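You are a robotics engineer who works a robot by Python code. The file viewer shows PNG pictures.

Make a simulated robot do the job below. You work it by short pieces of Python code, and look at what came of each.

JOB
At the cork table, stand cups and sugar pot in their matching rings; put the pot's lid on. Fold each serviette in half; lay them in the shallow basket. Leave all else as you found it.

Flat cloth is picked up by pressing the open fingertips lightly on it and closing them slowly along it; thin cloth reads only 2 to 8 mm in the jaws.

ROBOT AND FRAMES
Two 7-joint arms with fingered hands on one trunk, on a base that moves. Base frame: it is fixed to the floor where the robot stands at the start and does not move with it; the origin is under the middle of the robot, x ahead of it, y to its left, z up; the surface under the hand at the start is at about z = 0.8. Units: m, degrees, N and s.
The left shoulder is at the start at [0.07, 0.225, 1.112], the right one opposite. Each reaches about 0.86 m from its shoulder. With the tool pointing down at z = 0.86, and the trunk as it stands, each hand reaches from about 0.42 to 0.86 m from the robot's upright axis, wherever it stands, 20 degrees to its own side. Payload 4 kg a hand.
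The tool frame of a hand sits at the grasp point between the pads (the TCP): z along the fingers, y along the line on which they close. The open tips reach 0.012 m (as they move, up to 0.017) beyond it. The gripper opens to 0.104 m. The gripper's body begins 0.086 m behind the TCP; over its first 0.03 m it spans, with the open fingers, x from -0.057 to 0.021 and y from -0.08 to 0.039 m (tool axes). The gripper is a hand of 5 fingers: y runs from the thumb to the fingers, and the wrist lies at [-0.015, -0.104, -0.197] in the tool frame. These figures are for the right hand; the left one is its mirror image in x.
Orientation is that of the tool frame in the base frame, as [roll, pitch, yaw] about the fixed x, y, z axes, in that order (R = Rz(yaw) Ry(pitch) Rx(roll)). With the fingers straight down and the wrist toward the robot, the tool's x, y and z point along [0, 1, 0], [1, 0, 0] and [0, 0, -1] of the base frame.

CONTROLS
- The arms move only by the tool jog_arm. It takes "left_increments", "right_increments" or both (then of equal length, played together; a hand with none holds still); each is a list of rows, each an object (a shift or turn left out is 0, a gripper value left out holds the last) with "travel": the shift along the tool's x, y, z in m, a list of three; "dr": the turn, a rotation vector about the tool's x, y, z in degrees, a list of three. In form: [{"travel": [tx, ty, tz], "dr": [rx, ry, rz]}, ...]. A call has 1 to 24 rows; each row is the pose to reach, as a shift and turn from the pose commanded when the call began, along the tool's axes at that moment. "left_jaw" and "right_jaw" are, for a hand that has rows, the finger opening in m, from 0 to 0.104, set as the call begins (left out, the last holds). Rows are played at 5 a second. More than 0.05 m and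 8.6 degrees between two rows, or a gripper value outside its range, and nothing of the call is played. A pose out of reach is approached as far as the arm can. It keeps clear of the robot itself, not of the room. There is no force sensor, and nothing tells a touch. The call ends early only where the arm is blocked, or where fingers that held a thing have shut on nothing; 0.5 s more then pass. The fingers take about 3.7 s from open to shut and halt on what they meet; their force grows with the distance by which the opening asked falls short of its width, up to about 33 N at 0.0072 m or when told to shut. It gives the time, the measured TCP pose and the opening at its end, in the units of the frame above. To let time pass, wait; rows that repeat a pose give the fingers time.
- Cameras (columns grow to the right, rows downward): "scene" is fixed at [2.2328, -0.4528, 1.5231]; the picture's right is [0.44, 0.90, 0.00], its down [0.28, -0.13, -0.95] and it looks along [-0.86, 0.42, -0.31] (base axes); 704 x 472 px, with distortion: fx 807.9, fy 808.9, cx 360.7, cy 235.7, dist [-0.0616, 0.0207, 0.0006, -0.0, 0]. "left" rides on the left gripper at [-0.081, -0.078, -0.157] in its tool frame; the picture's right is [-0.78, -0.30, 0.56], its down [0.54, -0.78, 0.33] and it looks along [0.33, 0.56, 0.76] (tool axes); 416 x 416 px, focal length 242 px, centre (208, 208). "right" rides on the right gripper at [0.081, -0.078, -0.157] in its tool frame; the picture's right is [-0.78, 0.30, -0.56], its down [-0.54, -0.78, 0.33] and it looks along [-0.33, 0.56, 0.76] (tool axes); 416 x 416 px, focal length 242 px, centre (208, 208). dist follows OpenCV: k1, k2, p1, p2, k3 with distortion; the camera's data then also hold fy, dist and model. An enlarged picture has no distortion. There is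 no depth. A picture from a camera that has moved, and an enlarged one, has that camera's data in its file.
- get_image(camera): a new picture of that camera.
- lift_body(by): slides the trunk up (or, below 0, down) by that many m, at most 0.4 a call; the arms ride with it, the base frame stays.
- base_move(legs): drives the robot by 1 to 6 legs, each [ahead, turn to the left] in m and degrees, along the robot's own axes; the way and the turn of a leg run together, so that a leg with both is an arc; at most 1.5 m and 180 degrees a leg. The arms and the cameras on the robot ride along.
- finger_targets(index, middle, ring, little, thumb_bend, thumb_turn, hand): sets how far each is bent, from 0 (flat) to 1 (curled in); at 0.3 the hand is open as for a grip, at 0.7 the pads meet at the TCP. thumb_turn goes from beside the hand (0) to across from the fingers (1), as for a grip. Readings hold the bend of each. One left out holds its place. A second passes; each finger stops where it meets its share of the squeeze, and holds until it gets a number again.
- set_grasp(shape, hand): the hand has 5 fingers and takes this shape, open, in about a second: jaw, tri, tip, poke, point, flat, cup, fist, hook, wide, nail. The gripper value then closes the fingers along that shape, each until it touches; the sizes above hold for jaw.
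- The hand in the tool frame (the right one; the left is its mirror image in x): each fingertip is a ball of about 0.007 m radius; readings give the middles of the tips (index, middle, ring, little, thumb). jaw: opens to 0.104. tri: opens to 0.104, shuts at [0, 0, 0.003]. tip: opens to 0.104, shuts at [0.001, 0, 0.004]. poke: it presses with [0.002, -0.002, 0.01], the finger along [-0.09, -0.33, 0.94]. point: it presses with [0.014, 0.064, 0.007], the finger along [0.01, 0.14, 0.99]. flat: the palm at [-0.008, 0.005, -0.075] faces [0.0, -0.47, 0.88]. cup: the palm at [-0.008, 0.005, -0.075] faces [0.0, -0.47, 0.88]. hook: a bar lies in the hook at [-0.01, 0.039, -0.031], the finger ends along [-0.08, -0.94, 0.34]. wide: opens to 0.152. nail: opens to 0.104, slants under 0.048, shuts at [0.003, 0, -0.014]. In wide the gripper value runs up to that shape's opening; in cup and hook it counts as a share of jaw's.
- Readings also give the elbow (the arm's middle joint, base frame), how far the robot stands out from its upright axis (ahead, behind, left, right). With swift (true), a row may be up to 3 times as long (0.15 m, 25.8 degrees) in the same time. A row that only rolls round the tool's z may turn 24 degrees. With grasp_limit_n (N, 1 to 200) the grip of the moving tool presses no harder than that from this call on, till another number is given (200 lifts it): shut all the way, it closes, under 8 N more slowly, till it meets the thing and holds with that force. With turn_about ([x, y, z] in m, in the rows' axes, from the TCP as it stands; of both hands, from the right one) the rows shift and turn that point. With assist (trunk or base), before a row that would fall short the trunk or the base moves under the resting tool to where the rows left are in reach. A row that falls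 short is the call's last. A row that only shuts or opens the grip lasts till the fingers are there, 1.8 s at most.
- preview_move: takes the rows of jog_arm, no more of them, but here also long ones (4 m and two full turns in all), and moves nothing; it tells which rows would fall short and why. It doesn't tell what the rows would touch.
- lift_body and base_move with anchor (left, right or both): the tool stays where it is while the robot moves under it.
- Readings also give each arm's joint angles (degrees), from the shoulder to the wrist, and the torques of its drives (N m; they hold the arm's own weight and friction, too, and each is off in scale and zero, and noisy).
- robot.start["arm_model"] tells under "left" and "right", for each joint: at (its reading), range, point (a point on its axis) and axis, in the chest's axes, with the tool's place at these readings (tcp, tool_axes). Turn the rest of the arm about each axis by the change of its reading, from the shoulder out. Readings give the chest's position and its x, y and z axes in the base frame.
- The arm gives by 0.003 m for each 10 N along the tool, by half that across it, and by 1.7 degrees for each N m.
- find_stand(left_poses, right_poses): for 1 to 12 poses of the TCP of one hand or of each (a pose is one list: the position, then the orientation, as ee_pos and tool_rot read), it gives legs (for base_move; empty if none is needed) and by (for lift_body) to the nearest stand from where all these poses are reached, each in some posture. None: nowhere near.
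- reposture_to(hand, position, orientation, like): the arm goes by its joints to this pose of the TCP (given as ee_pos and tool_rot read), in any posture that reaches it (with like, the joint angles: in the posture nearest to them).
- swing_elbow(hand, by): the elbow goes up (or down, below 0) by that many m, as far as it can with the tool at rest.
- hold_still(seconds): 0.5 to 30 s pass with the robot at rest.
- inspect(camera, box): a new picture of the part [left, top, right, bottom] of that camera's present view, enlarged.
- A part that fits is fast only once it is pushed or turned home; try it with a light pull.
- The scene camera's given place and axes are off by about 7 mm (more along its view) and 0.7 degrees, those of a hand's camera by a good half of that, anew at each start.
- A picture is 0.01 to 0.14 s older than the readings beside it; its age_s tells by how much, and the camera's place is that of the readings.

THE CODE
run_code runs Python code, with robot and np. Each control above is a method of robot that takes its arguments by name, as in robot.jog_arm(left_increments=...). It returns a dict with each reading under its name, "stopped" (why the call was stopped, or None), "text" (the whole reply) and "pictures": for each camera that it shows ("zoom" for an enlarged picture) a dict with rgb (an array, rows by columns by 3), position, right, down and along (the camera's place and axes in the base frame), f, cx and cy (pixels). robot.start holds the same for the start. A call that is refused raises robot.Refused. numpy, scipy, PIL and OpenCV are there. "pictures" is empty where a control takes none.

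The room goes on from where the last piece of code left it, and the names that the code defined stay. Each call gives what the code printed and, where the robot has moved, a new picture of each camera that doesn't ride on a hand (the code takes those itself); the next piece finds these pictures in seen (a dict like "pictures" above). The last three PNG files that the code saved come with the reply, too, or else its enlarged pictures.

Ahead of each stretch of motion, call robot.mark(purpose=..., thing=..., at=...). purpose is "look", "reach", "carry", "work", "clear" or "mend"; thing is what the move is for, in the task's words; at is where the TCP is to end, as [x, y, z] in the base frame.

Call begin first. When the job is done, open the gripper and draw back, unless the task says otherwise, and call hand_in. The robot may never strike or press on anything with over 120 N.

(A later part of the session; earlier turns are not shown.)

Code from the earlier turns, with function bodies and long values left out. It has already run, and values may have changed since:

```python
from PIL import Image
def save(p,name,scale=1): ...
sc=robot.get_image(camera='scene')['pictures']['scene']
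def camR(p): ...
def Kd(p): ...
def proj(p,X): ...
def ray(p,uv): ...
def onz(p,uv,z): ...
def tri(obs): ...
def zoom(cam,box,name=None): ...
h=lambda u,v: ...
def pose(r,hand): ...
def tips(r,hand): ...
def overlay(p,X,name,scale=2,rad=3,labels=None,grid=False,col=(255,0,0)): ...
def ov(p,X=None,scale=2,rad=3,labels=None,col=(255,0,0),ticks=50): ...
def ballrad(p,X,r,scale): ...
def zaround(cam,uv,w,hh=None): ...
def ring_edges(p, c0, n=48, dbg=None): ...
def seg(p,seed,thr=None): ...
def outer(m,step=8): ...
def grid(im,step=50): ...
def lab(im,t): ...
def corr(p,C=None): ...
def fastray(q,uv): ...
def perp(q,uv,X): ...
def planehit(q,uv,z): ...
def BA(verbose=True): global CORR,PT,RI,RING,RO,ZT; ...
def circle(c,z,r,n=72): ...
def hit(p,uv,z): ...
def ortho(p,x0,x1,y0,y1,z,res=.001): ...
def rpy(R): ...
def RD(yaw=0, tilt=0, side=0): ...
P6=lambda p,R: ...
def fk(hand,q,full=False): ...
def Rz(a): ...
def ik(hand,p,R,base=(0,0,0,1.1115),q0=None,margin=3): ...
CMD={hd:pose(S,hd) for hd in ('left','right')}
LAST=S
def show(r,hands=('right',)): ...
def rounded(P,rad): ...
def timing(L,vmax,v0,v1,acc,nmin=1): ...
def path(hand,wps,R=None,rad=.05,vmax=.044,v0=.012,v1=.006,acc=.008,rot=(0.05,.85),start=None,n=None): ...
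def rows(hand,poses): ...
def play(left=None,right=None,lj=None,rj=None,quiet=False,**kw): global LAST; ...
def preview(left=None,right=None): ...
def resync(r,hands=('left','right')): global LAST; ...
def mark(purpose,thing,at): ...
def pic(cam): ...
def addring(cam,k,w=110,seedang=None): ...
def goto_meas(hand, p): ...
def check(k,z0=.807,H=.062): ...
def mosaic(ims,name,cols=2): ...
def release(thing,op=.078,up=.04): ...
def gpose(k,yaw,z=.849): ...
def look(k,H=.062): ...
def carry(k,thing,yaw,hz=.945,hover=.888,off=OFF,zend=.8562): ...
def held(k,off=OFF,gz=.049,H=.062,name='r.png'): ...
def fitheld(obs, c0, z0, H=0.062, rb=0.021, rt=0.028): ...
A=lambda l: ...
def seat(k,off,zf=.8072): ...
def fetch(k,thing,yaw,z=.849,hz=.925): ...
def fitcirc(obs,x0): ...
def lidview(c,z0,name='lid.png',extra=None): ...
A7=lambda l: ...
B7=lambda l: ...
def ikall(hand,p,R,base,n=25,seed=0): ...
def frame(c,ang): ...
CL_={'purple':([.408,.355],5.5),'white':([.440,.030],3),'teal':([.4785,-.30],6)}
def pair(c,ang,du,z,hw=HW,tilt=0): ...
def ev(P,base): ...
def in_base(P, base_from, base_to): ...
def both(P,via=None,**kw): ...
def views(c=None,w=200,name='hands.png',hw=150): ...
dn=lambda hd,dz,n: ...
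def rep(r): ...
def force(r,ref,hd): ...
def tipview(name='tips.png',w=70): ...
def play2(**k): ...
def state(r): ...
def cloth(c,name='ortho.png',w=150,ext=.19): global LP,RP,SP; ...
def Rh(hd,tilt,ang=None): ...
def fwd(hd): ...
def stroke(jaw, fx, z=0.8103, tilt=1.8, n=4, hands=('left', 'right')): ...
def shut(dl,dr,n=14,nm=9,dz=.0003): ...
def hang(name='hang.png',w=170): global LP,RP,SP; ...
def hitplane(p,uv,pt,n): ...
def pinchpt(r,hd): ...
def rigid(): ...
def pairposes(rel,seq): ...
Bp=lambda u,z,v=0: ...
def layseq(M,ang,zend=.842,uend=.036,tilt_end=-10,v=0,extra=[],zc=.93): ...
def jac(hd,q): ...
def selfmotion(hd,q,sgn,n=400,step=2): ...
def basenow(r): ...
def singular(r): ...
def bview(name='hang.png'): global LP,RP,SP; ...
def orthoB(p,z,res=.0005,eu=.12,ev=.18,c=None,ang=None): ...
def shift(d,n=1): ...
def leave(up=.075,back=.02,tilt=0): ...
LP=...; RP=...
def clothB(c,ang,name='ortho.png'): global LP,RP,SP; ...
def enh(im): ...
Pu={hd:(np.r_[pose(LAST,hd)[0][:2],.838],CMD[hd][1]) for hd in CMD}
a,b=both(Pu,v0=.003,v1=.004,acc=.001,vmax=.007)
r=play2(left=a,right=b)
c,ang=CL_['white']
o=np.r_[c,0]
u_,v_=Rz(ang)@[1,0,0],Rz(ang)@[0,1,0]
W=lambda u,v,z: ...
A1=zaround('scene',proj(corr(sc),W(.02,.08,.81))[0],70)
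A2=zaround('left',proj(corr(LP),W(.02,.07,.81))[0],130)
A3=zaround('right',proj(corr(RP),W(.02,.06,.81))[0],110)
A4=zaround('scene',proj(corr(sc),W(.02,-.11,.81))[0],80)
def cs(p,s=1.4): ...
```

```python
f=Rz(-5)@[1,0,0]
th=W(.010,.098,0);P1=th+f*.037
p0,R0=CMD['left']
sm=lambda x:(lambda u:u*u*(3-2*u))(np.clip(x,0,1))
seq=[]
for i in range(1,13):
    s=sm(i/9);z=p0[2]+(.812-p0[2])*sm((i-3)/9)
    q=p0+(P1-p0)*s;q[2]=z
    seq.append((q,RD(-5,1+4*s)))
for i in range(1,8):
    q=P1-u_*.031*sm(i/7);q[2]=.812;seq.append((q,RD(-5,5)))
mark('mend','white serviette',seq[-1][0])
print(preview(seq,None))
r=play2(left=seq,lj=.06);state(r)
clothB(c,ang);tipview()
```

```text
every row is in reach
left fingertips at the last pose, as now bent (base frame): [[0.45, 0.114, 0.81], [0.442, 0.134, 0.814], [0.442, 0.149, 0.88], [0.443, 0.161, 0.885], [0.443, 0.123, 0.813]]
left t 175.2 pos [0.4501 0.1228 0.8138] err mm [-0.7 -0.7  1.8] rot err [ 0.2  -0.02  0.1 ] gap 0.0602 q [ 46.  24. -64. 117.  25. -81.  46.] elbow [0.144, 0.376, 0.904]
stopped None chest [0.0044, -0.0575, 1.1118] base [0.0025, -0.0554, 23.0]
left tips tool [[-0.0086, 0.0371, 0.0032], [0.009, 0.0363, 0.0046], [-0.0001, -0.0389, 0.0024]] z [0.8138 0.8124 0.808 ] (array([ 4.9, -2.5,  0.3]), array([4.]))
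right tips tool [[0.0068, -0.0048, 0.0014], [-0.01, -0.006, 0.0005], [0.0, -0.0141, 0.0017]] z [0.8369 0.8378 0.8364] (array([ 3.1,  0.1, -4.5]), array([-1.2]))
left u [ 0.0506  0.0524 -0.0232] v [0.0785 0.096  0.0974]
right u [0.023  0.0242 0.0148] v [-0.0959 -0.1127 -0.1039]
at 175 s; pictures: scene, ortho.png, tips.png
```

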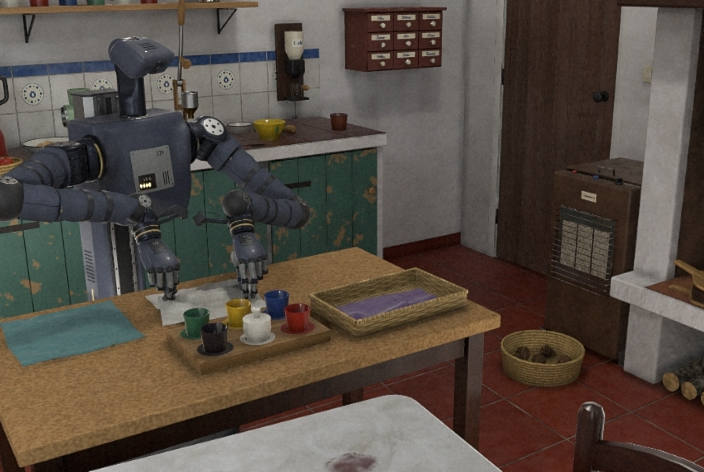

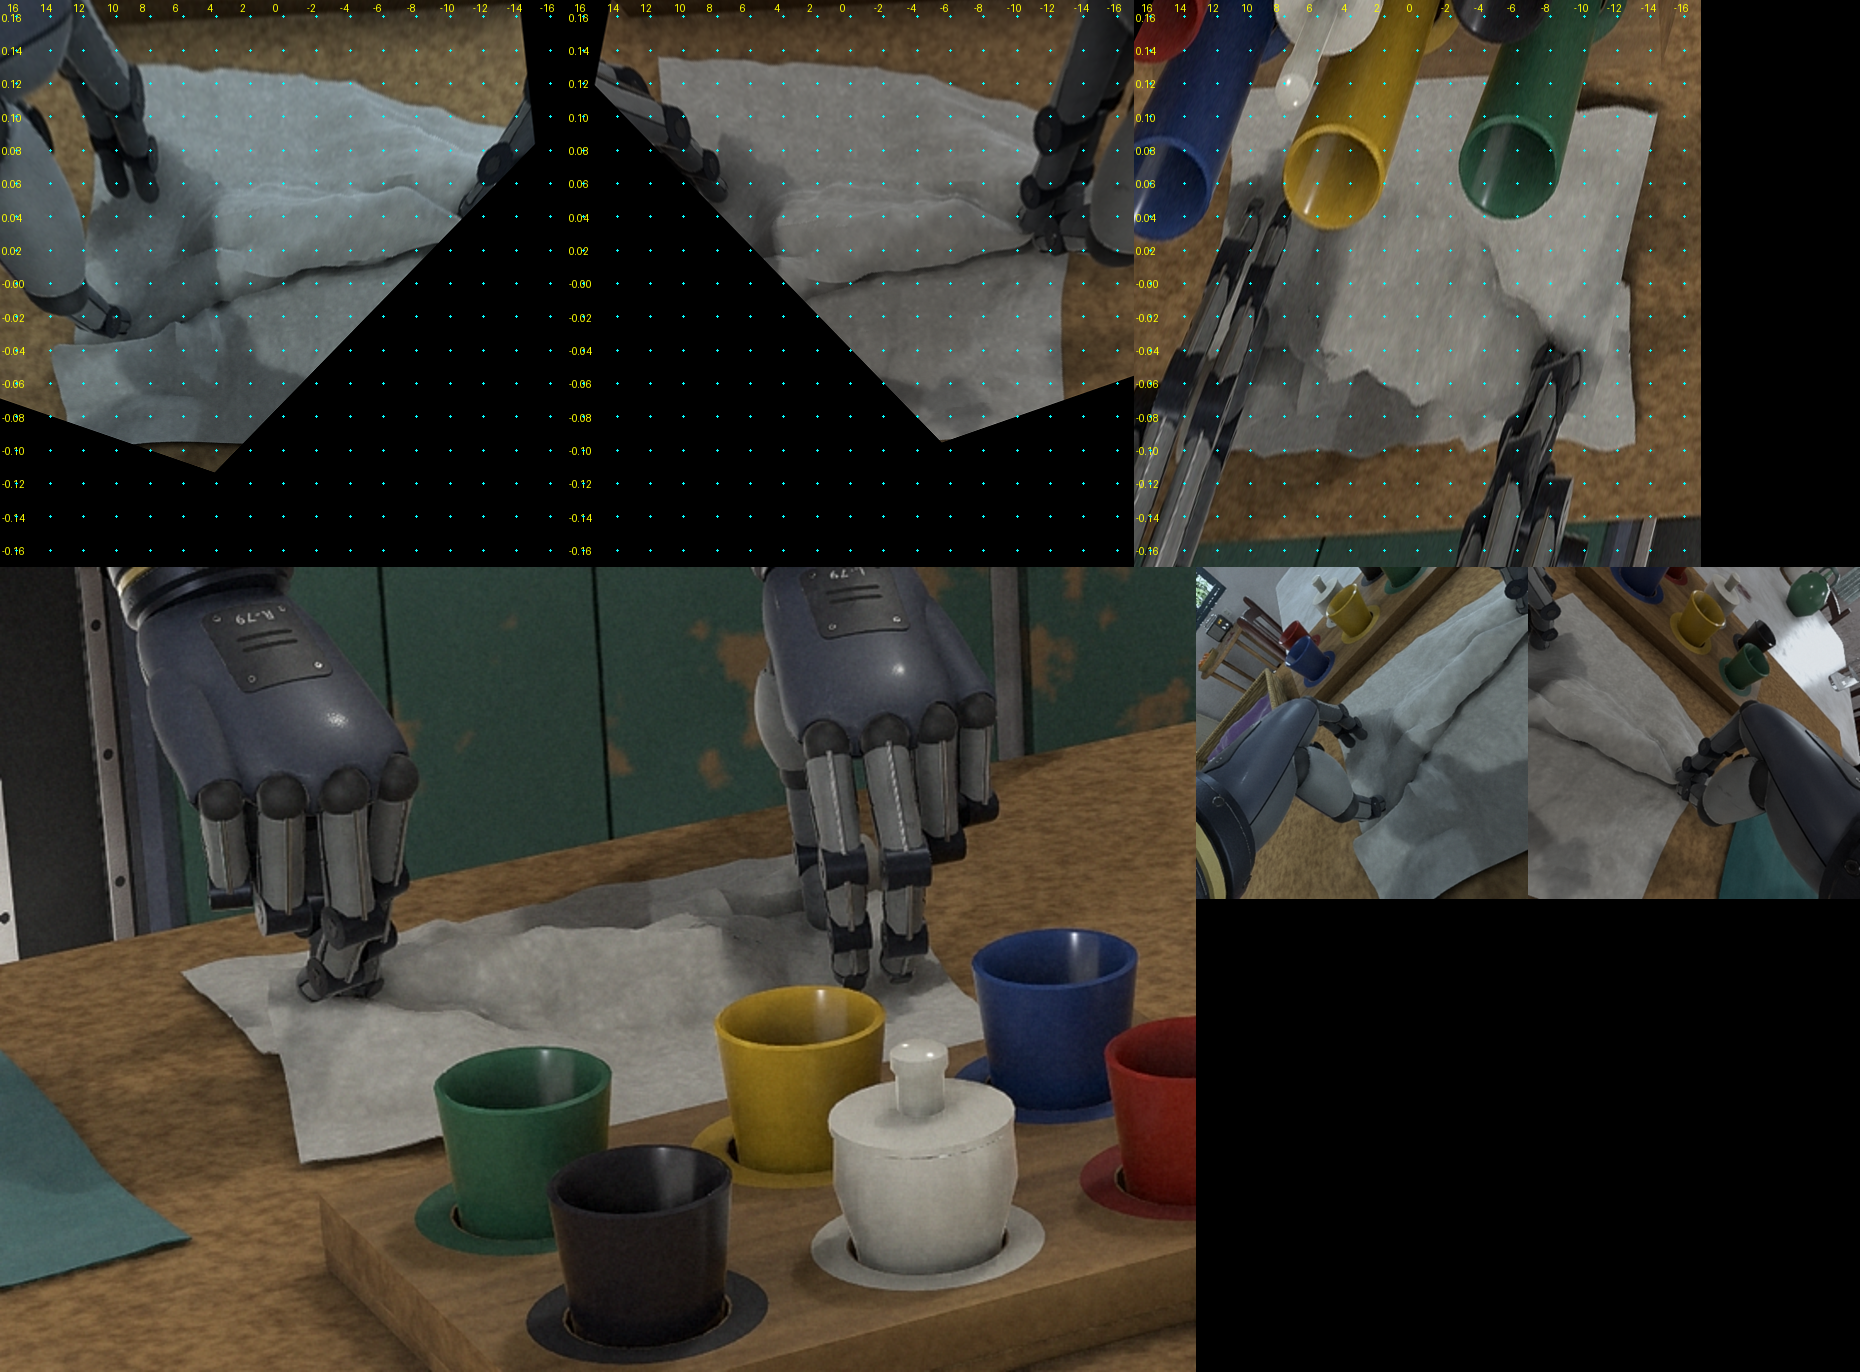

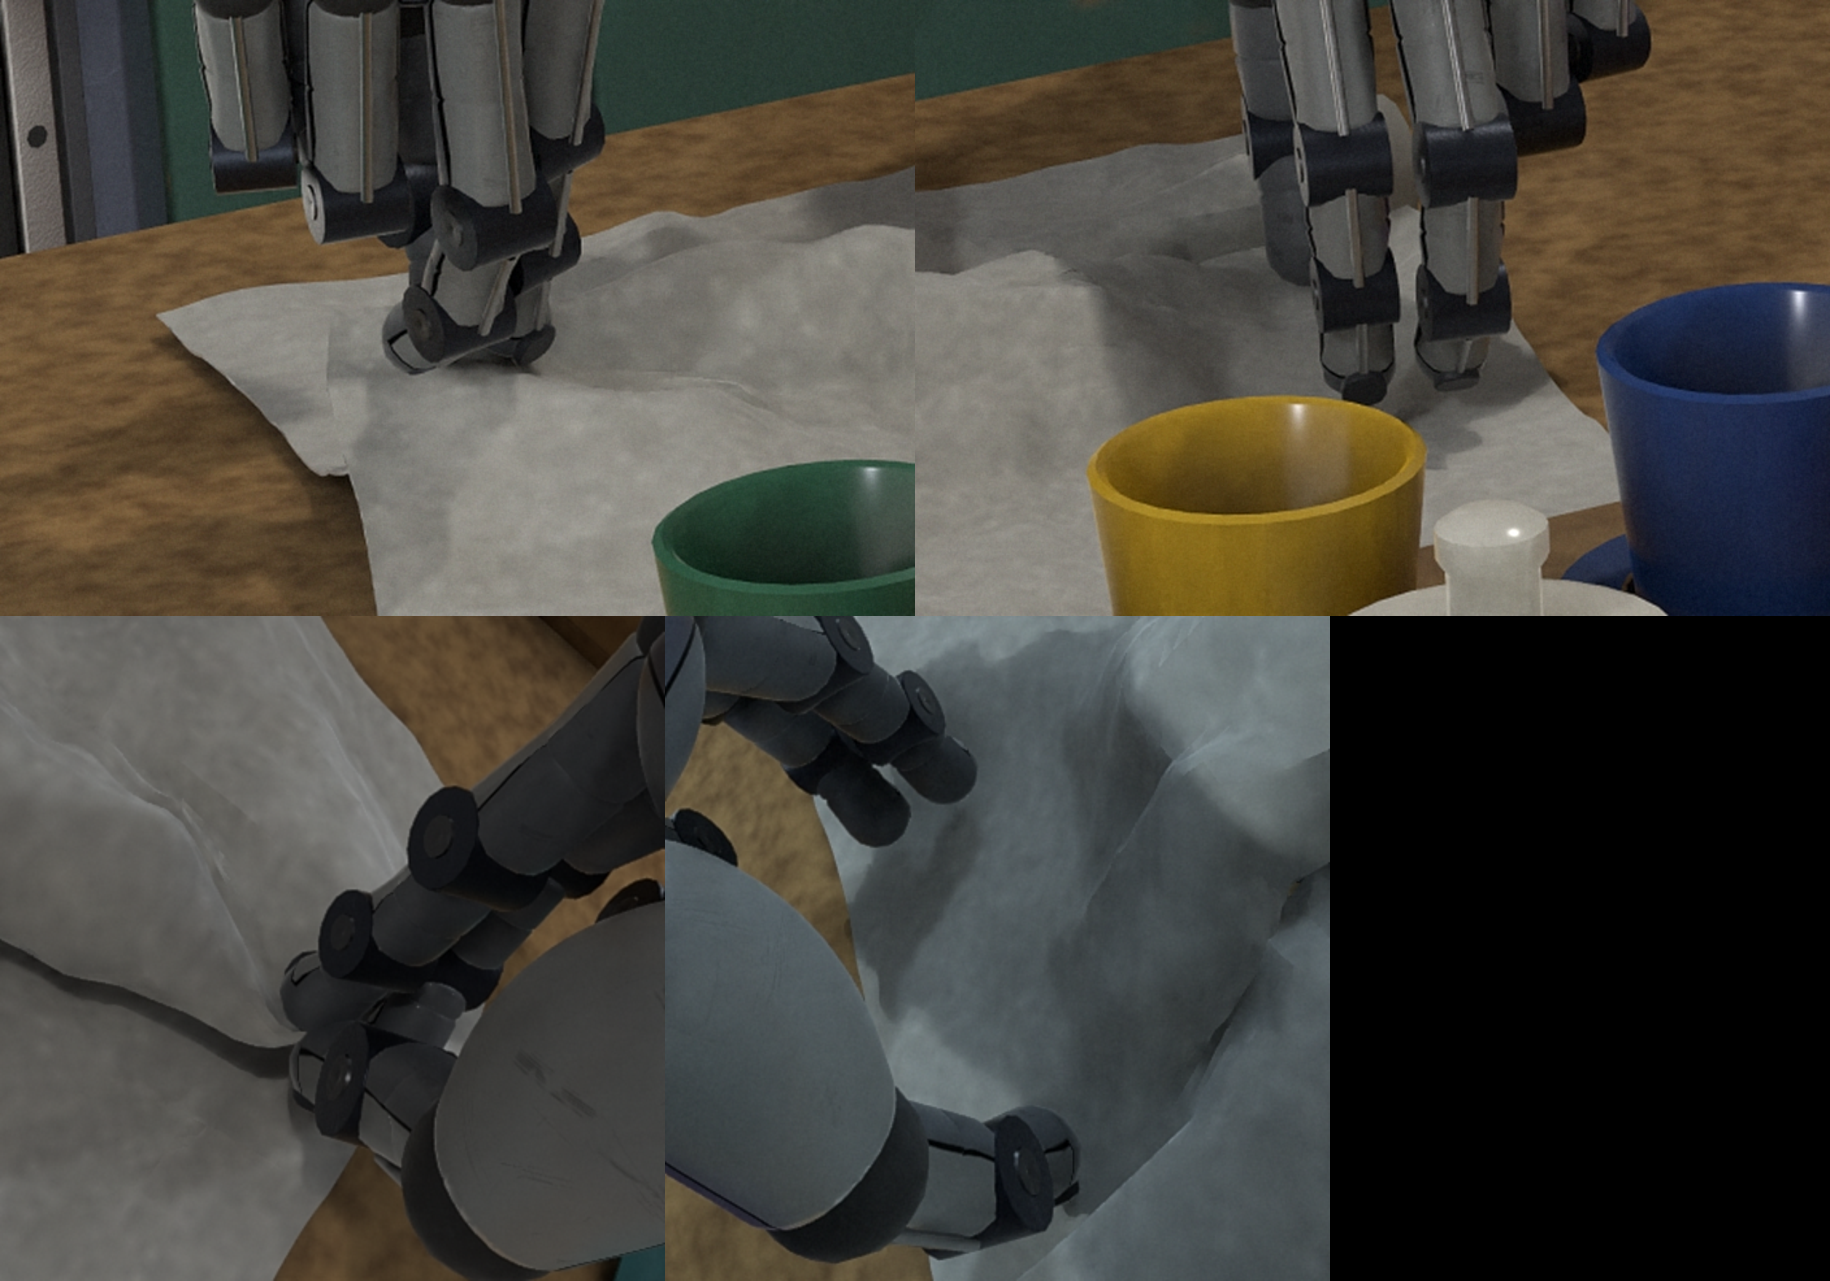

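```python
p0,R0=CMD['left']
q=p0+f*.006;q[2]=.809
mark('reach','white serviette',q+f*.028)
r=play2(left=[(p0+(q-p0)*s,RD(-5,5-4*s)) for s in (.35,.75,1)]);state(r)
p,R=CMD['left']
seq=[(p+f*.028*min(1,(i+1)/11)+[0,0,.0003],R) for i in range(15)]
r=play2(left=seq,lj=0.0,grasp_limit_n=200);state(r)
clothB(c,ang);tipview()
```

```text
left t 176.4 pos [0.4545 0.1225 0.811 ] err mm [-2.2 -0.5  2. ] rot err [0.23 0.28 0.1 ] gap 0.065 q [ 48.  22. -63. 113.  29. -84.  44.] elbow [0.157, 0.37, 0.909]
stopped None chest [0.0039, -0.0575, 1.1118] base [0.0024, -0.0554, 23.0]
left tips tool [[-0.0086, 0.0371, 0.0032], [0.009, 0.0363, 0.0046], [0.0005, -0.0415, 0.0036]] z [0.8082 0.8069 0.8069] (array([0.6, 0.3, 1.4]), array([1.5]))
right tips tool [[0.0068, -0.0048, 0.0014], [-0.01, -0.006, 0.0005], [0.0, -0.0141, 0.0017]] z [0.8371 0.838  0.8366] (array([ 3.8, -0.2, -5. ]), array([-0.9]))
left t 178.1 pos [0.4659 0.1208 0.8121] err mm [-18.7   0.2   2.8] rot err [ 0.2  -0.02  0.1 ] gap 0.0 q [ 49.  21. -63. 111.  29. -83.  43.] elbow [0.164, 0.365, 0.911]
stopped stopped in row 5 (left hand): the held thing left the tool; the commanded pose is now the measured one chest [0.0042, -0.0574, 1.1118] base [0.0025, -0.0554, 23.0]
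TEXT stopped in row 5 (left hand): the held thing left the tool; the commanded pose is now the measured one
left tips tool [[-0.0091, 0.006, 0.0041], [0.0088, 0.0055, 0.0043], [0.0001, -0.0056, 0.0044]] z [0.8081 0.8079 0.8076] (array([ 1. ,  0. , -0.9]), array([-0.4]))
right tips tool [[0.0068, -0.0048, 0.0014], [-0.01, -0.006, 0.0005], [0.0, -0.0141, 0.0017]] z [0.837  0.8379 0.8365] (array([ 3. ,  0.3, -4.6]), array([-1.2]))
left u [0.0354 0.0373 0.0252] v [0.0795 0.0973 0.0902]
right u [0.0228 0.024  0.0146] v [-0.0959 -0.1127 -0.1039]
at 178 s; pictures: scene, ortho.png, tips.png
```

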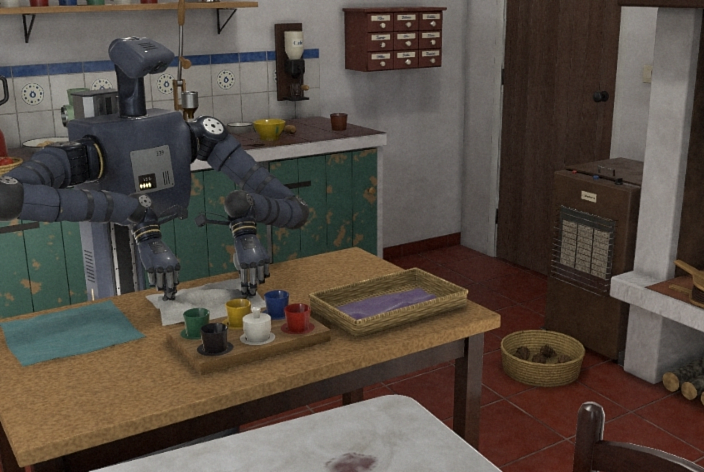

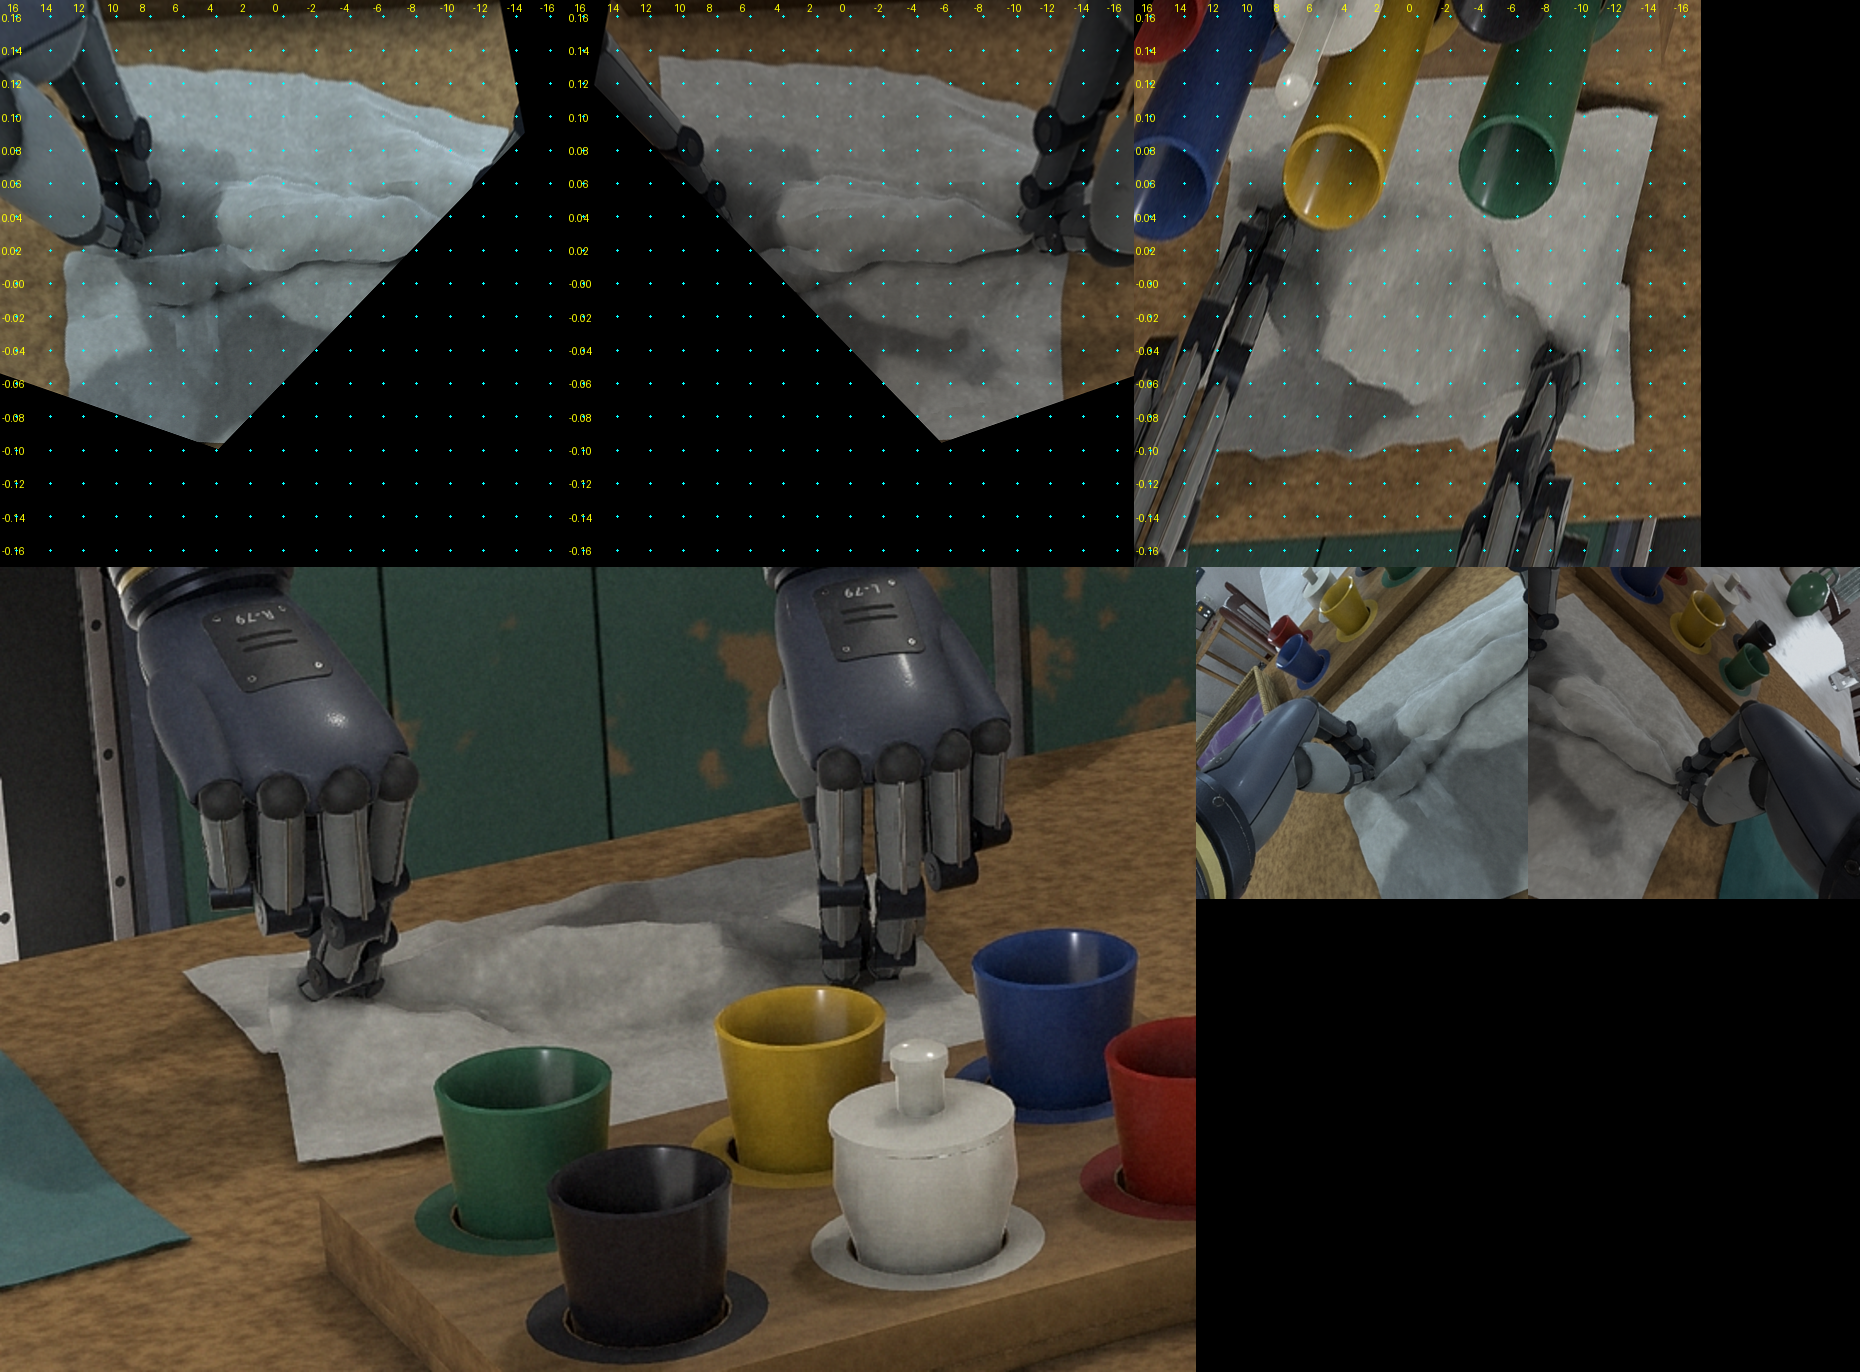

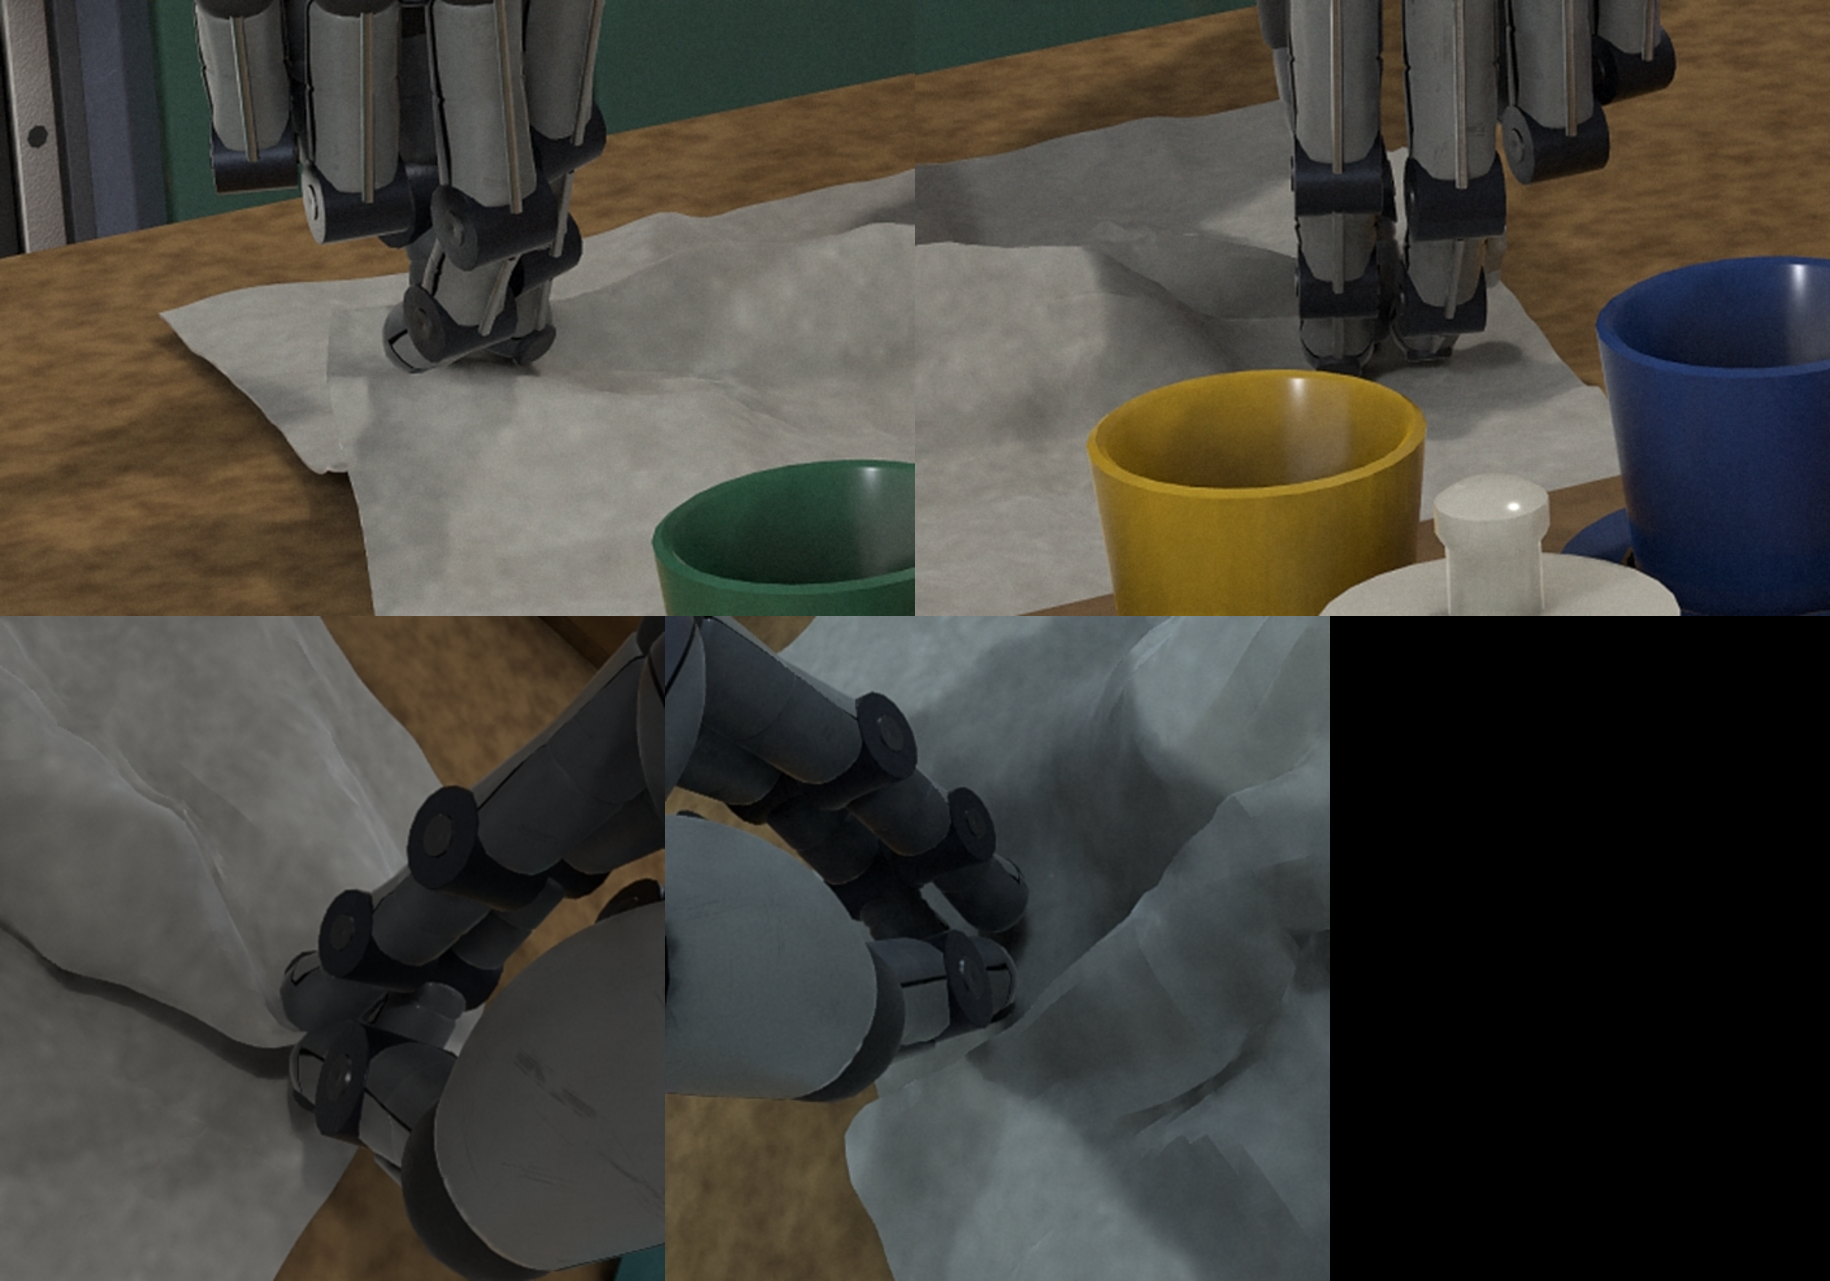

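```python
p0,R0=CMD['left']
P1=W(.072,.087,0)-f*.037
seq=[]
N=13
for i in range(1,N+1):
    s=sm(i/9)
    z=np.interp(i,[0,1,2,3,9,10,11,12,13],[p0[2],.818,.824,.826,.826,.822,.817,.8135,.8118])
    q=p0+(P1-p0)*s;q[2]=z
    seq.append((q,RD(-5,1-4*s)))
seq2=[]
for i in range(1,16):
    q=P1-u_*.028*(i/15);q[2]=.8118;seq2.append((q,RD(-5,-3)))
mark('mend','white serviette',seq2[-1][0])
print(preview(seq,None).splitlines()[0])
r=play2(left=seq,lj=.06);state(r)
T=tips(r,'left')[[0,1,4]]-o;print(T@u_,T@v_)
if not r['stopped']:
    r=play2(left=seq2);state(r)
clothB(c,ang);tipview()
```

```text
every row is in reach
left t 181.2 pos [0.471  0.1239 0.8128] err mm [0.5 0.  1. ] rot err [ 0.06 -0.51 -0.  ] gap 0.0592 q [ 50.  19. -62. 108.  33. -85.  41.] elbow [0.174, 0.361, 0.916]
stopped None chest [0.004, -0.0574, 1.1119] base [0.0025, -0.0554, 23.0]
left tips tool [[-0.0089, 0.0361, 0.005], [0.0085, 0.0368, 0.003], [-0.0004, -0.0376, 0.0032]] z [0.8062 0.8082 0.8112] (array([ 1.6, -0.9,  0.9]), array([2.3]))
right tips tool [[0.0068, -0.0048, 0.0014], [-0.01, -0.006, 0.0005], [0.0, -0.0141, 0.0017]] z [0.8371 0.838  0.8366] (array([ 2.8, -0.1, -4. ]), array([-1.]))
[ 0.0701  0.0733 -0.0015] [0.0784 0.0955 0.097 ]
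left t 184.7 pos [0.4441 0.1225 0.8128] err mm [1.6 0.1 1. ] rot err [-0.13 -0.39  0.  ] gap 0.06 q [ 48.  22. -62. 114.  32. -87.  44.] elbow [0.16, 0.368, 0.91]
stopped None chest [0.0043, -0.0576, 1.1118] base [0.0025, -0.0554, 23.0]
left tips tool [[-0.009, 0.0377, 0.0033], [0.0089, 0.0372, 0.0038], [-0.0004, -0.0376, 0.0032]] z [0.8078 0.8073 0.8113] (array([ 4.7, -1.9,  3.3]), array([7.]))
right tips tool [[0.0068, -0.0048, 0.0014], [-0.01, -0.006, 0.0005], [0.0, -0.0141, 0.0017]] z [0.8369 0.8378 0.8364] (array([ 2.9,  0. , -4.8]), array([-1.7]))
left u [ 0.0448  0.0468 -0.0285] v [0.078  0.0958 0.097 ]
right u [0.0229 0.0241 0.0147] v [-0.096  -0.1128 -0.104 ]
at 185 s; pictures: scene, ortho.png, tips.png
```

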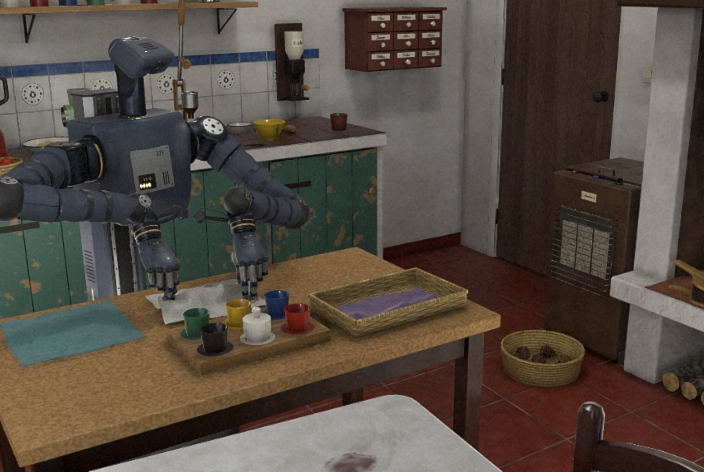

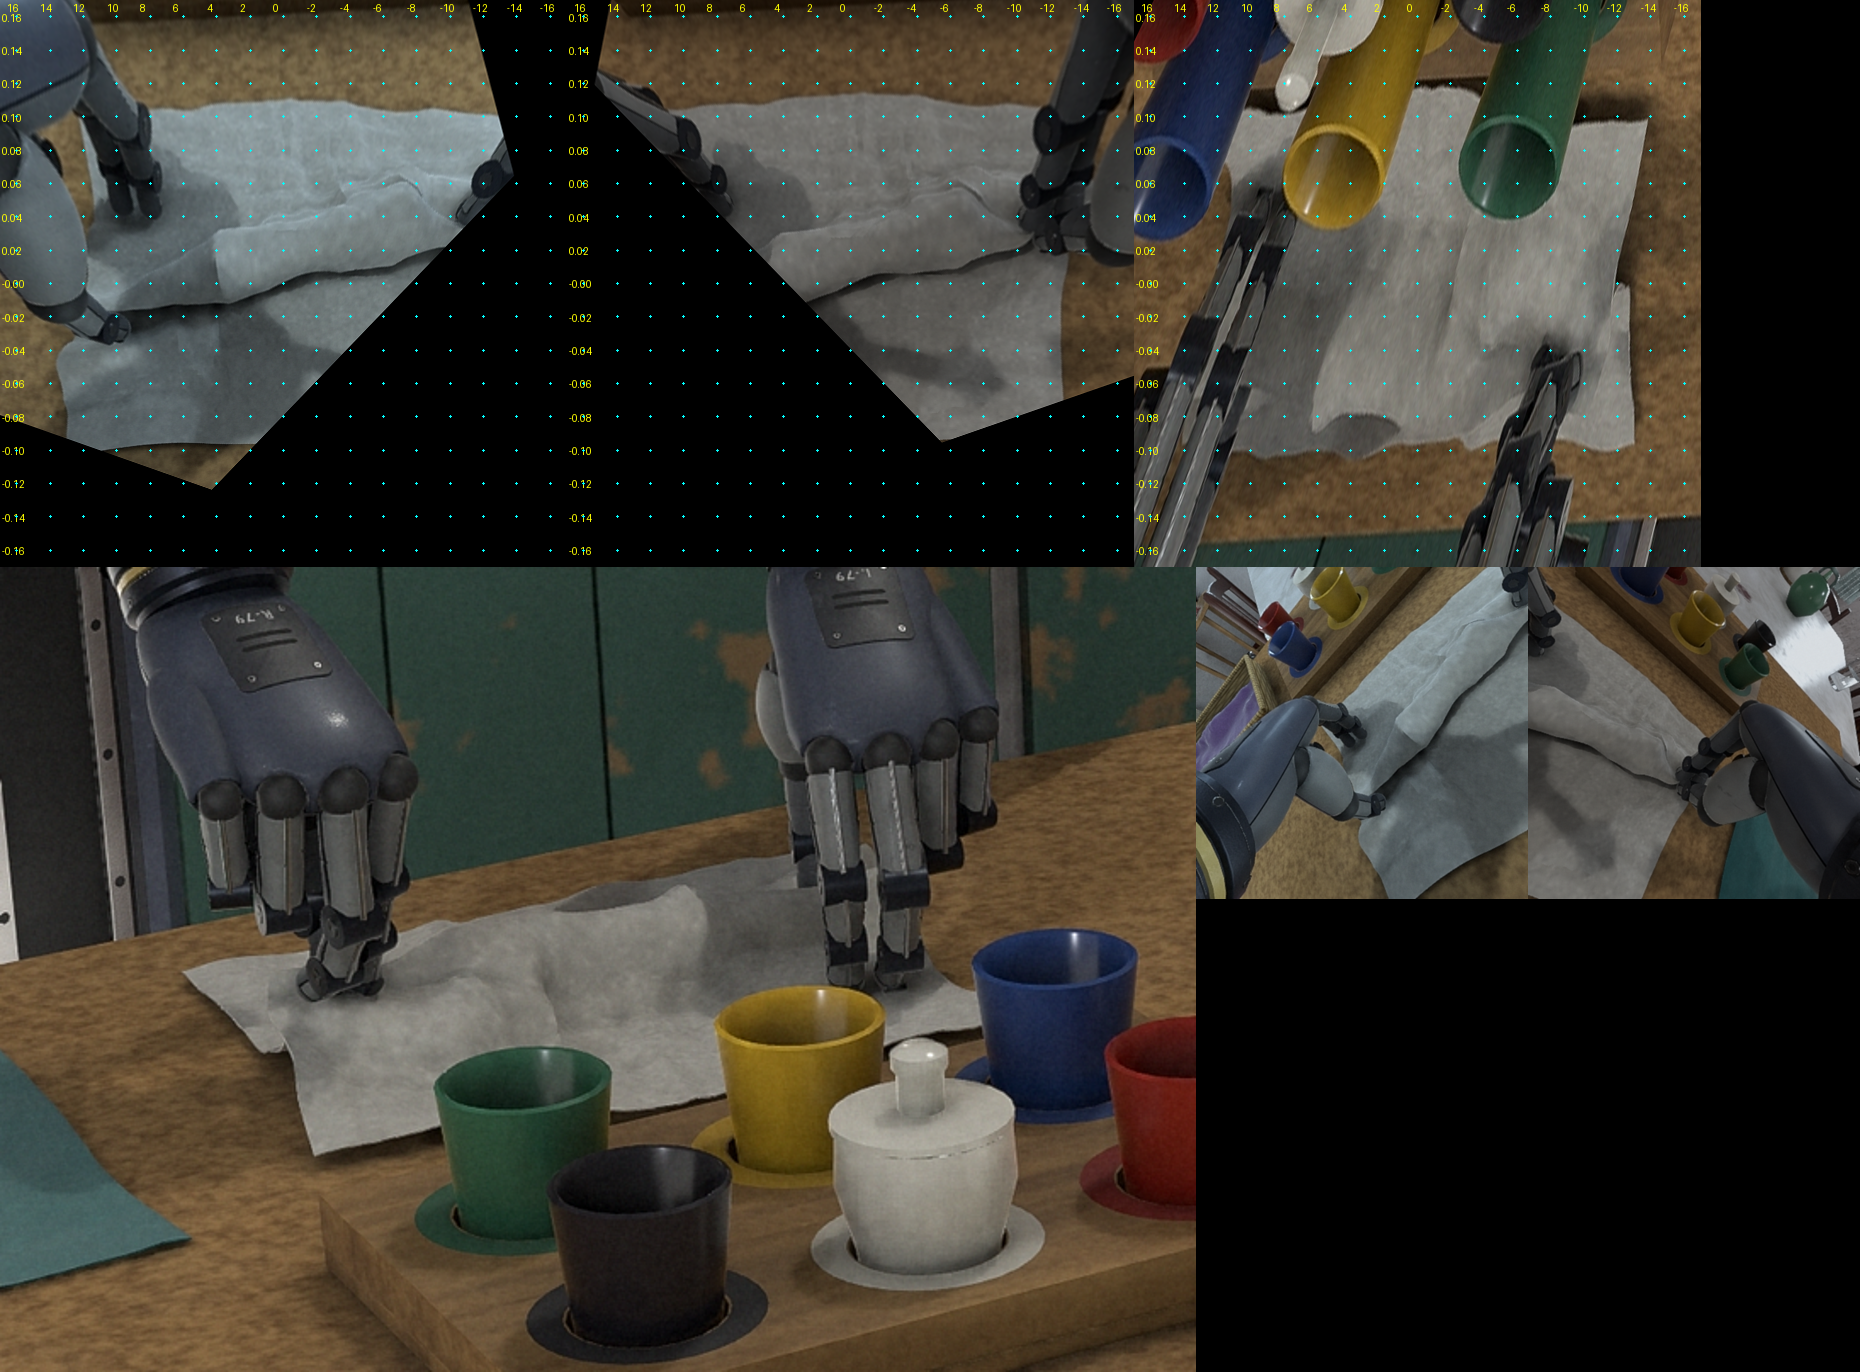

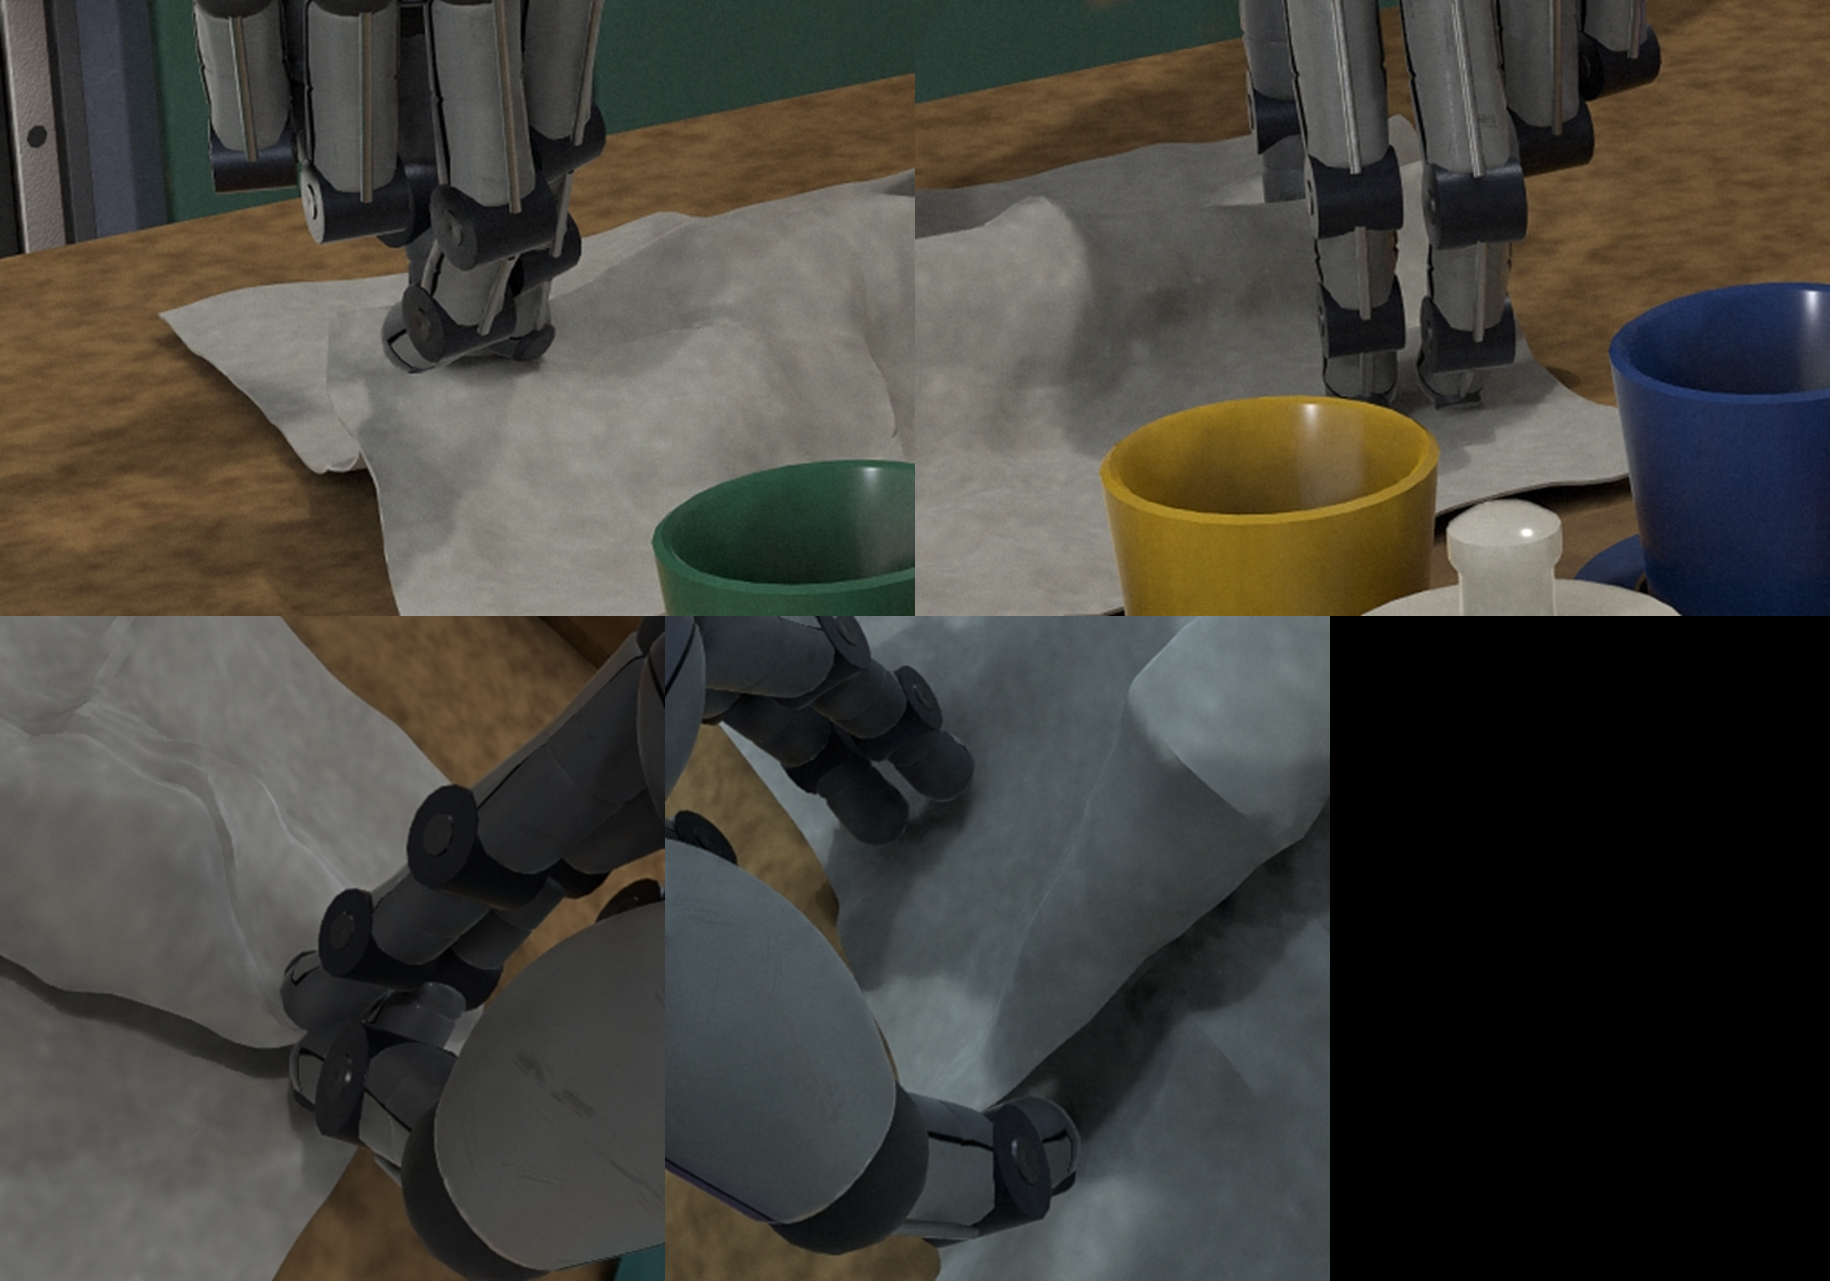

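```python
p0,R0=CMD['left']
q=p0-f*.002;q[2]=.8122
mark('reach','white serviette',q)
seq=[(p0+(q-p0)*s,RD(-5,-3+3.5*s)) for s in (.35,.7,1)]+[(q,RD(-5,.5))]*12
r=play2(left=seq,lj=0.0,grasp_limit_n=7);state(r);print(r['text'][:600])
clothB(c,ang);tipview()
```

```text
left t 188.2 pos [0.4407 0.1233 0.8121] err mm [ 0.2  0.7 -0.1] rot err [ 0.1  -0.01 -0.1 ] gap 0.0107 q [ 47.  23. -63. 116.  28. -85.  44.] elbow [0.149, 0.373, 0.906]
stopped None chest [0.0041, -0.0574, 1.1118] base [0.0025, -0.0554, 23.0]
left tips tool [[-0.009, 0.0022, 0.0039], [0.0091, 0.0378, 0.0037], [0.0009, -0.0096, 0.0039]] z [0.8082 0.8087 0.8081] (array([ 1. , -0.7, -0.1]), array([0.8]))
right tips tool [[0.0068, -0.0048, 0.0014], [-0.01, -0.006, 0.0005], [0.0, -0.0141, 0.0017]] z [0.8371 0.838  0.8366] (array([ 2.3,  0.4, -3.5]), array([-1.]))
time: 188.2
left_ee_pos: [0.4407, 0.1233, 0.8121]
left_tool_rot: [179.5, -0.1, 84.9]
left_finger_gap: 0.0107
left_shape: tri
left_bend: [0.7, 0.46, 0.95, 0.96, 0.72, 1.0]
left_fingertips: [[-0.009, 0.0022, 0.0039], [0.0091, 0.0378, 0.0037], [0.0254, -0.0067, -0.0561], [0.036, -0.0077, -0.0631], [0.0009, -0.0096, 0.0039]]
left_joint angles: [46.7, 23.3, -62.6, 116.4, 28.5, -85.1, 44.4]
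left_joint torques: [11.86, 0.14, 5.23, 2.81, -0.64, 0.36, -0.04]
left_elbow: [0.149, 0.373, 0.906]
right_ee_pos: [0.4738, -0.0702, 0.8386]
right_tool_rot: [178.8, 0.1, 101.0]
right_finger_gap: 0.0
right_shape: t
left u [ 0.0065  0.0443 -0.0038] v [0.0839 0.0968 0.0954]
right u [0.0228 0.024  0.0146] v [-0.0958 -0.1126 -0.1038]
at 189 s; pictures: scene, ortho.png, tips.png
```

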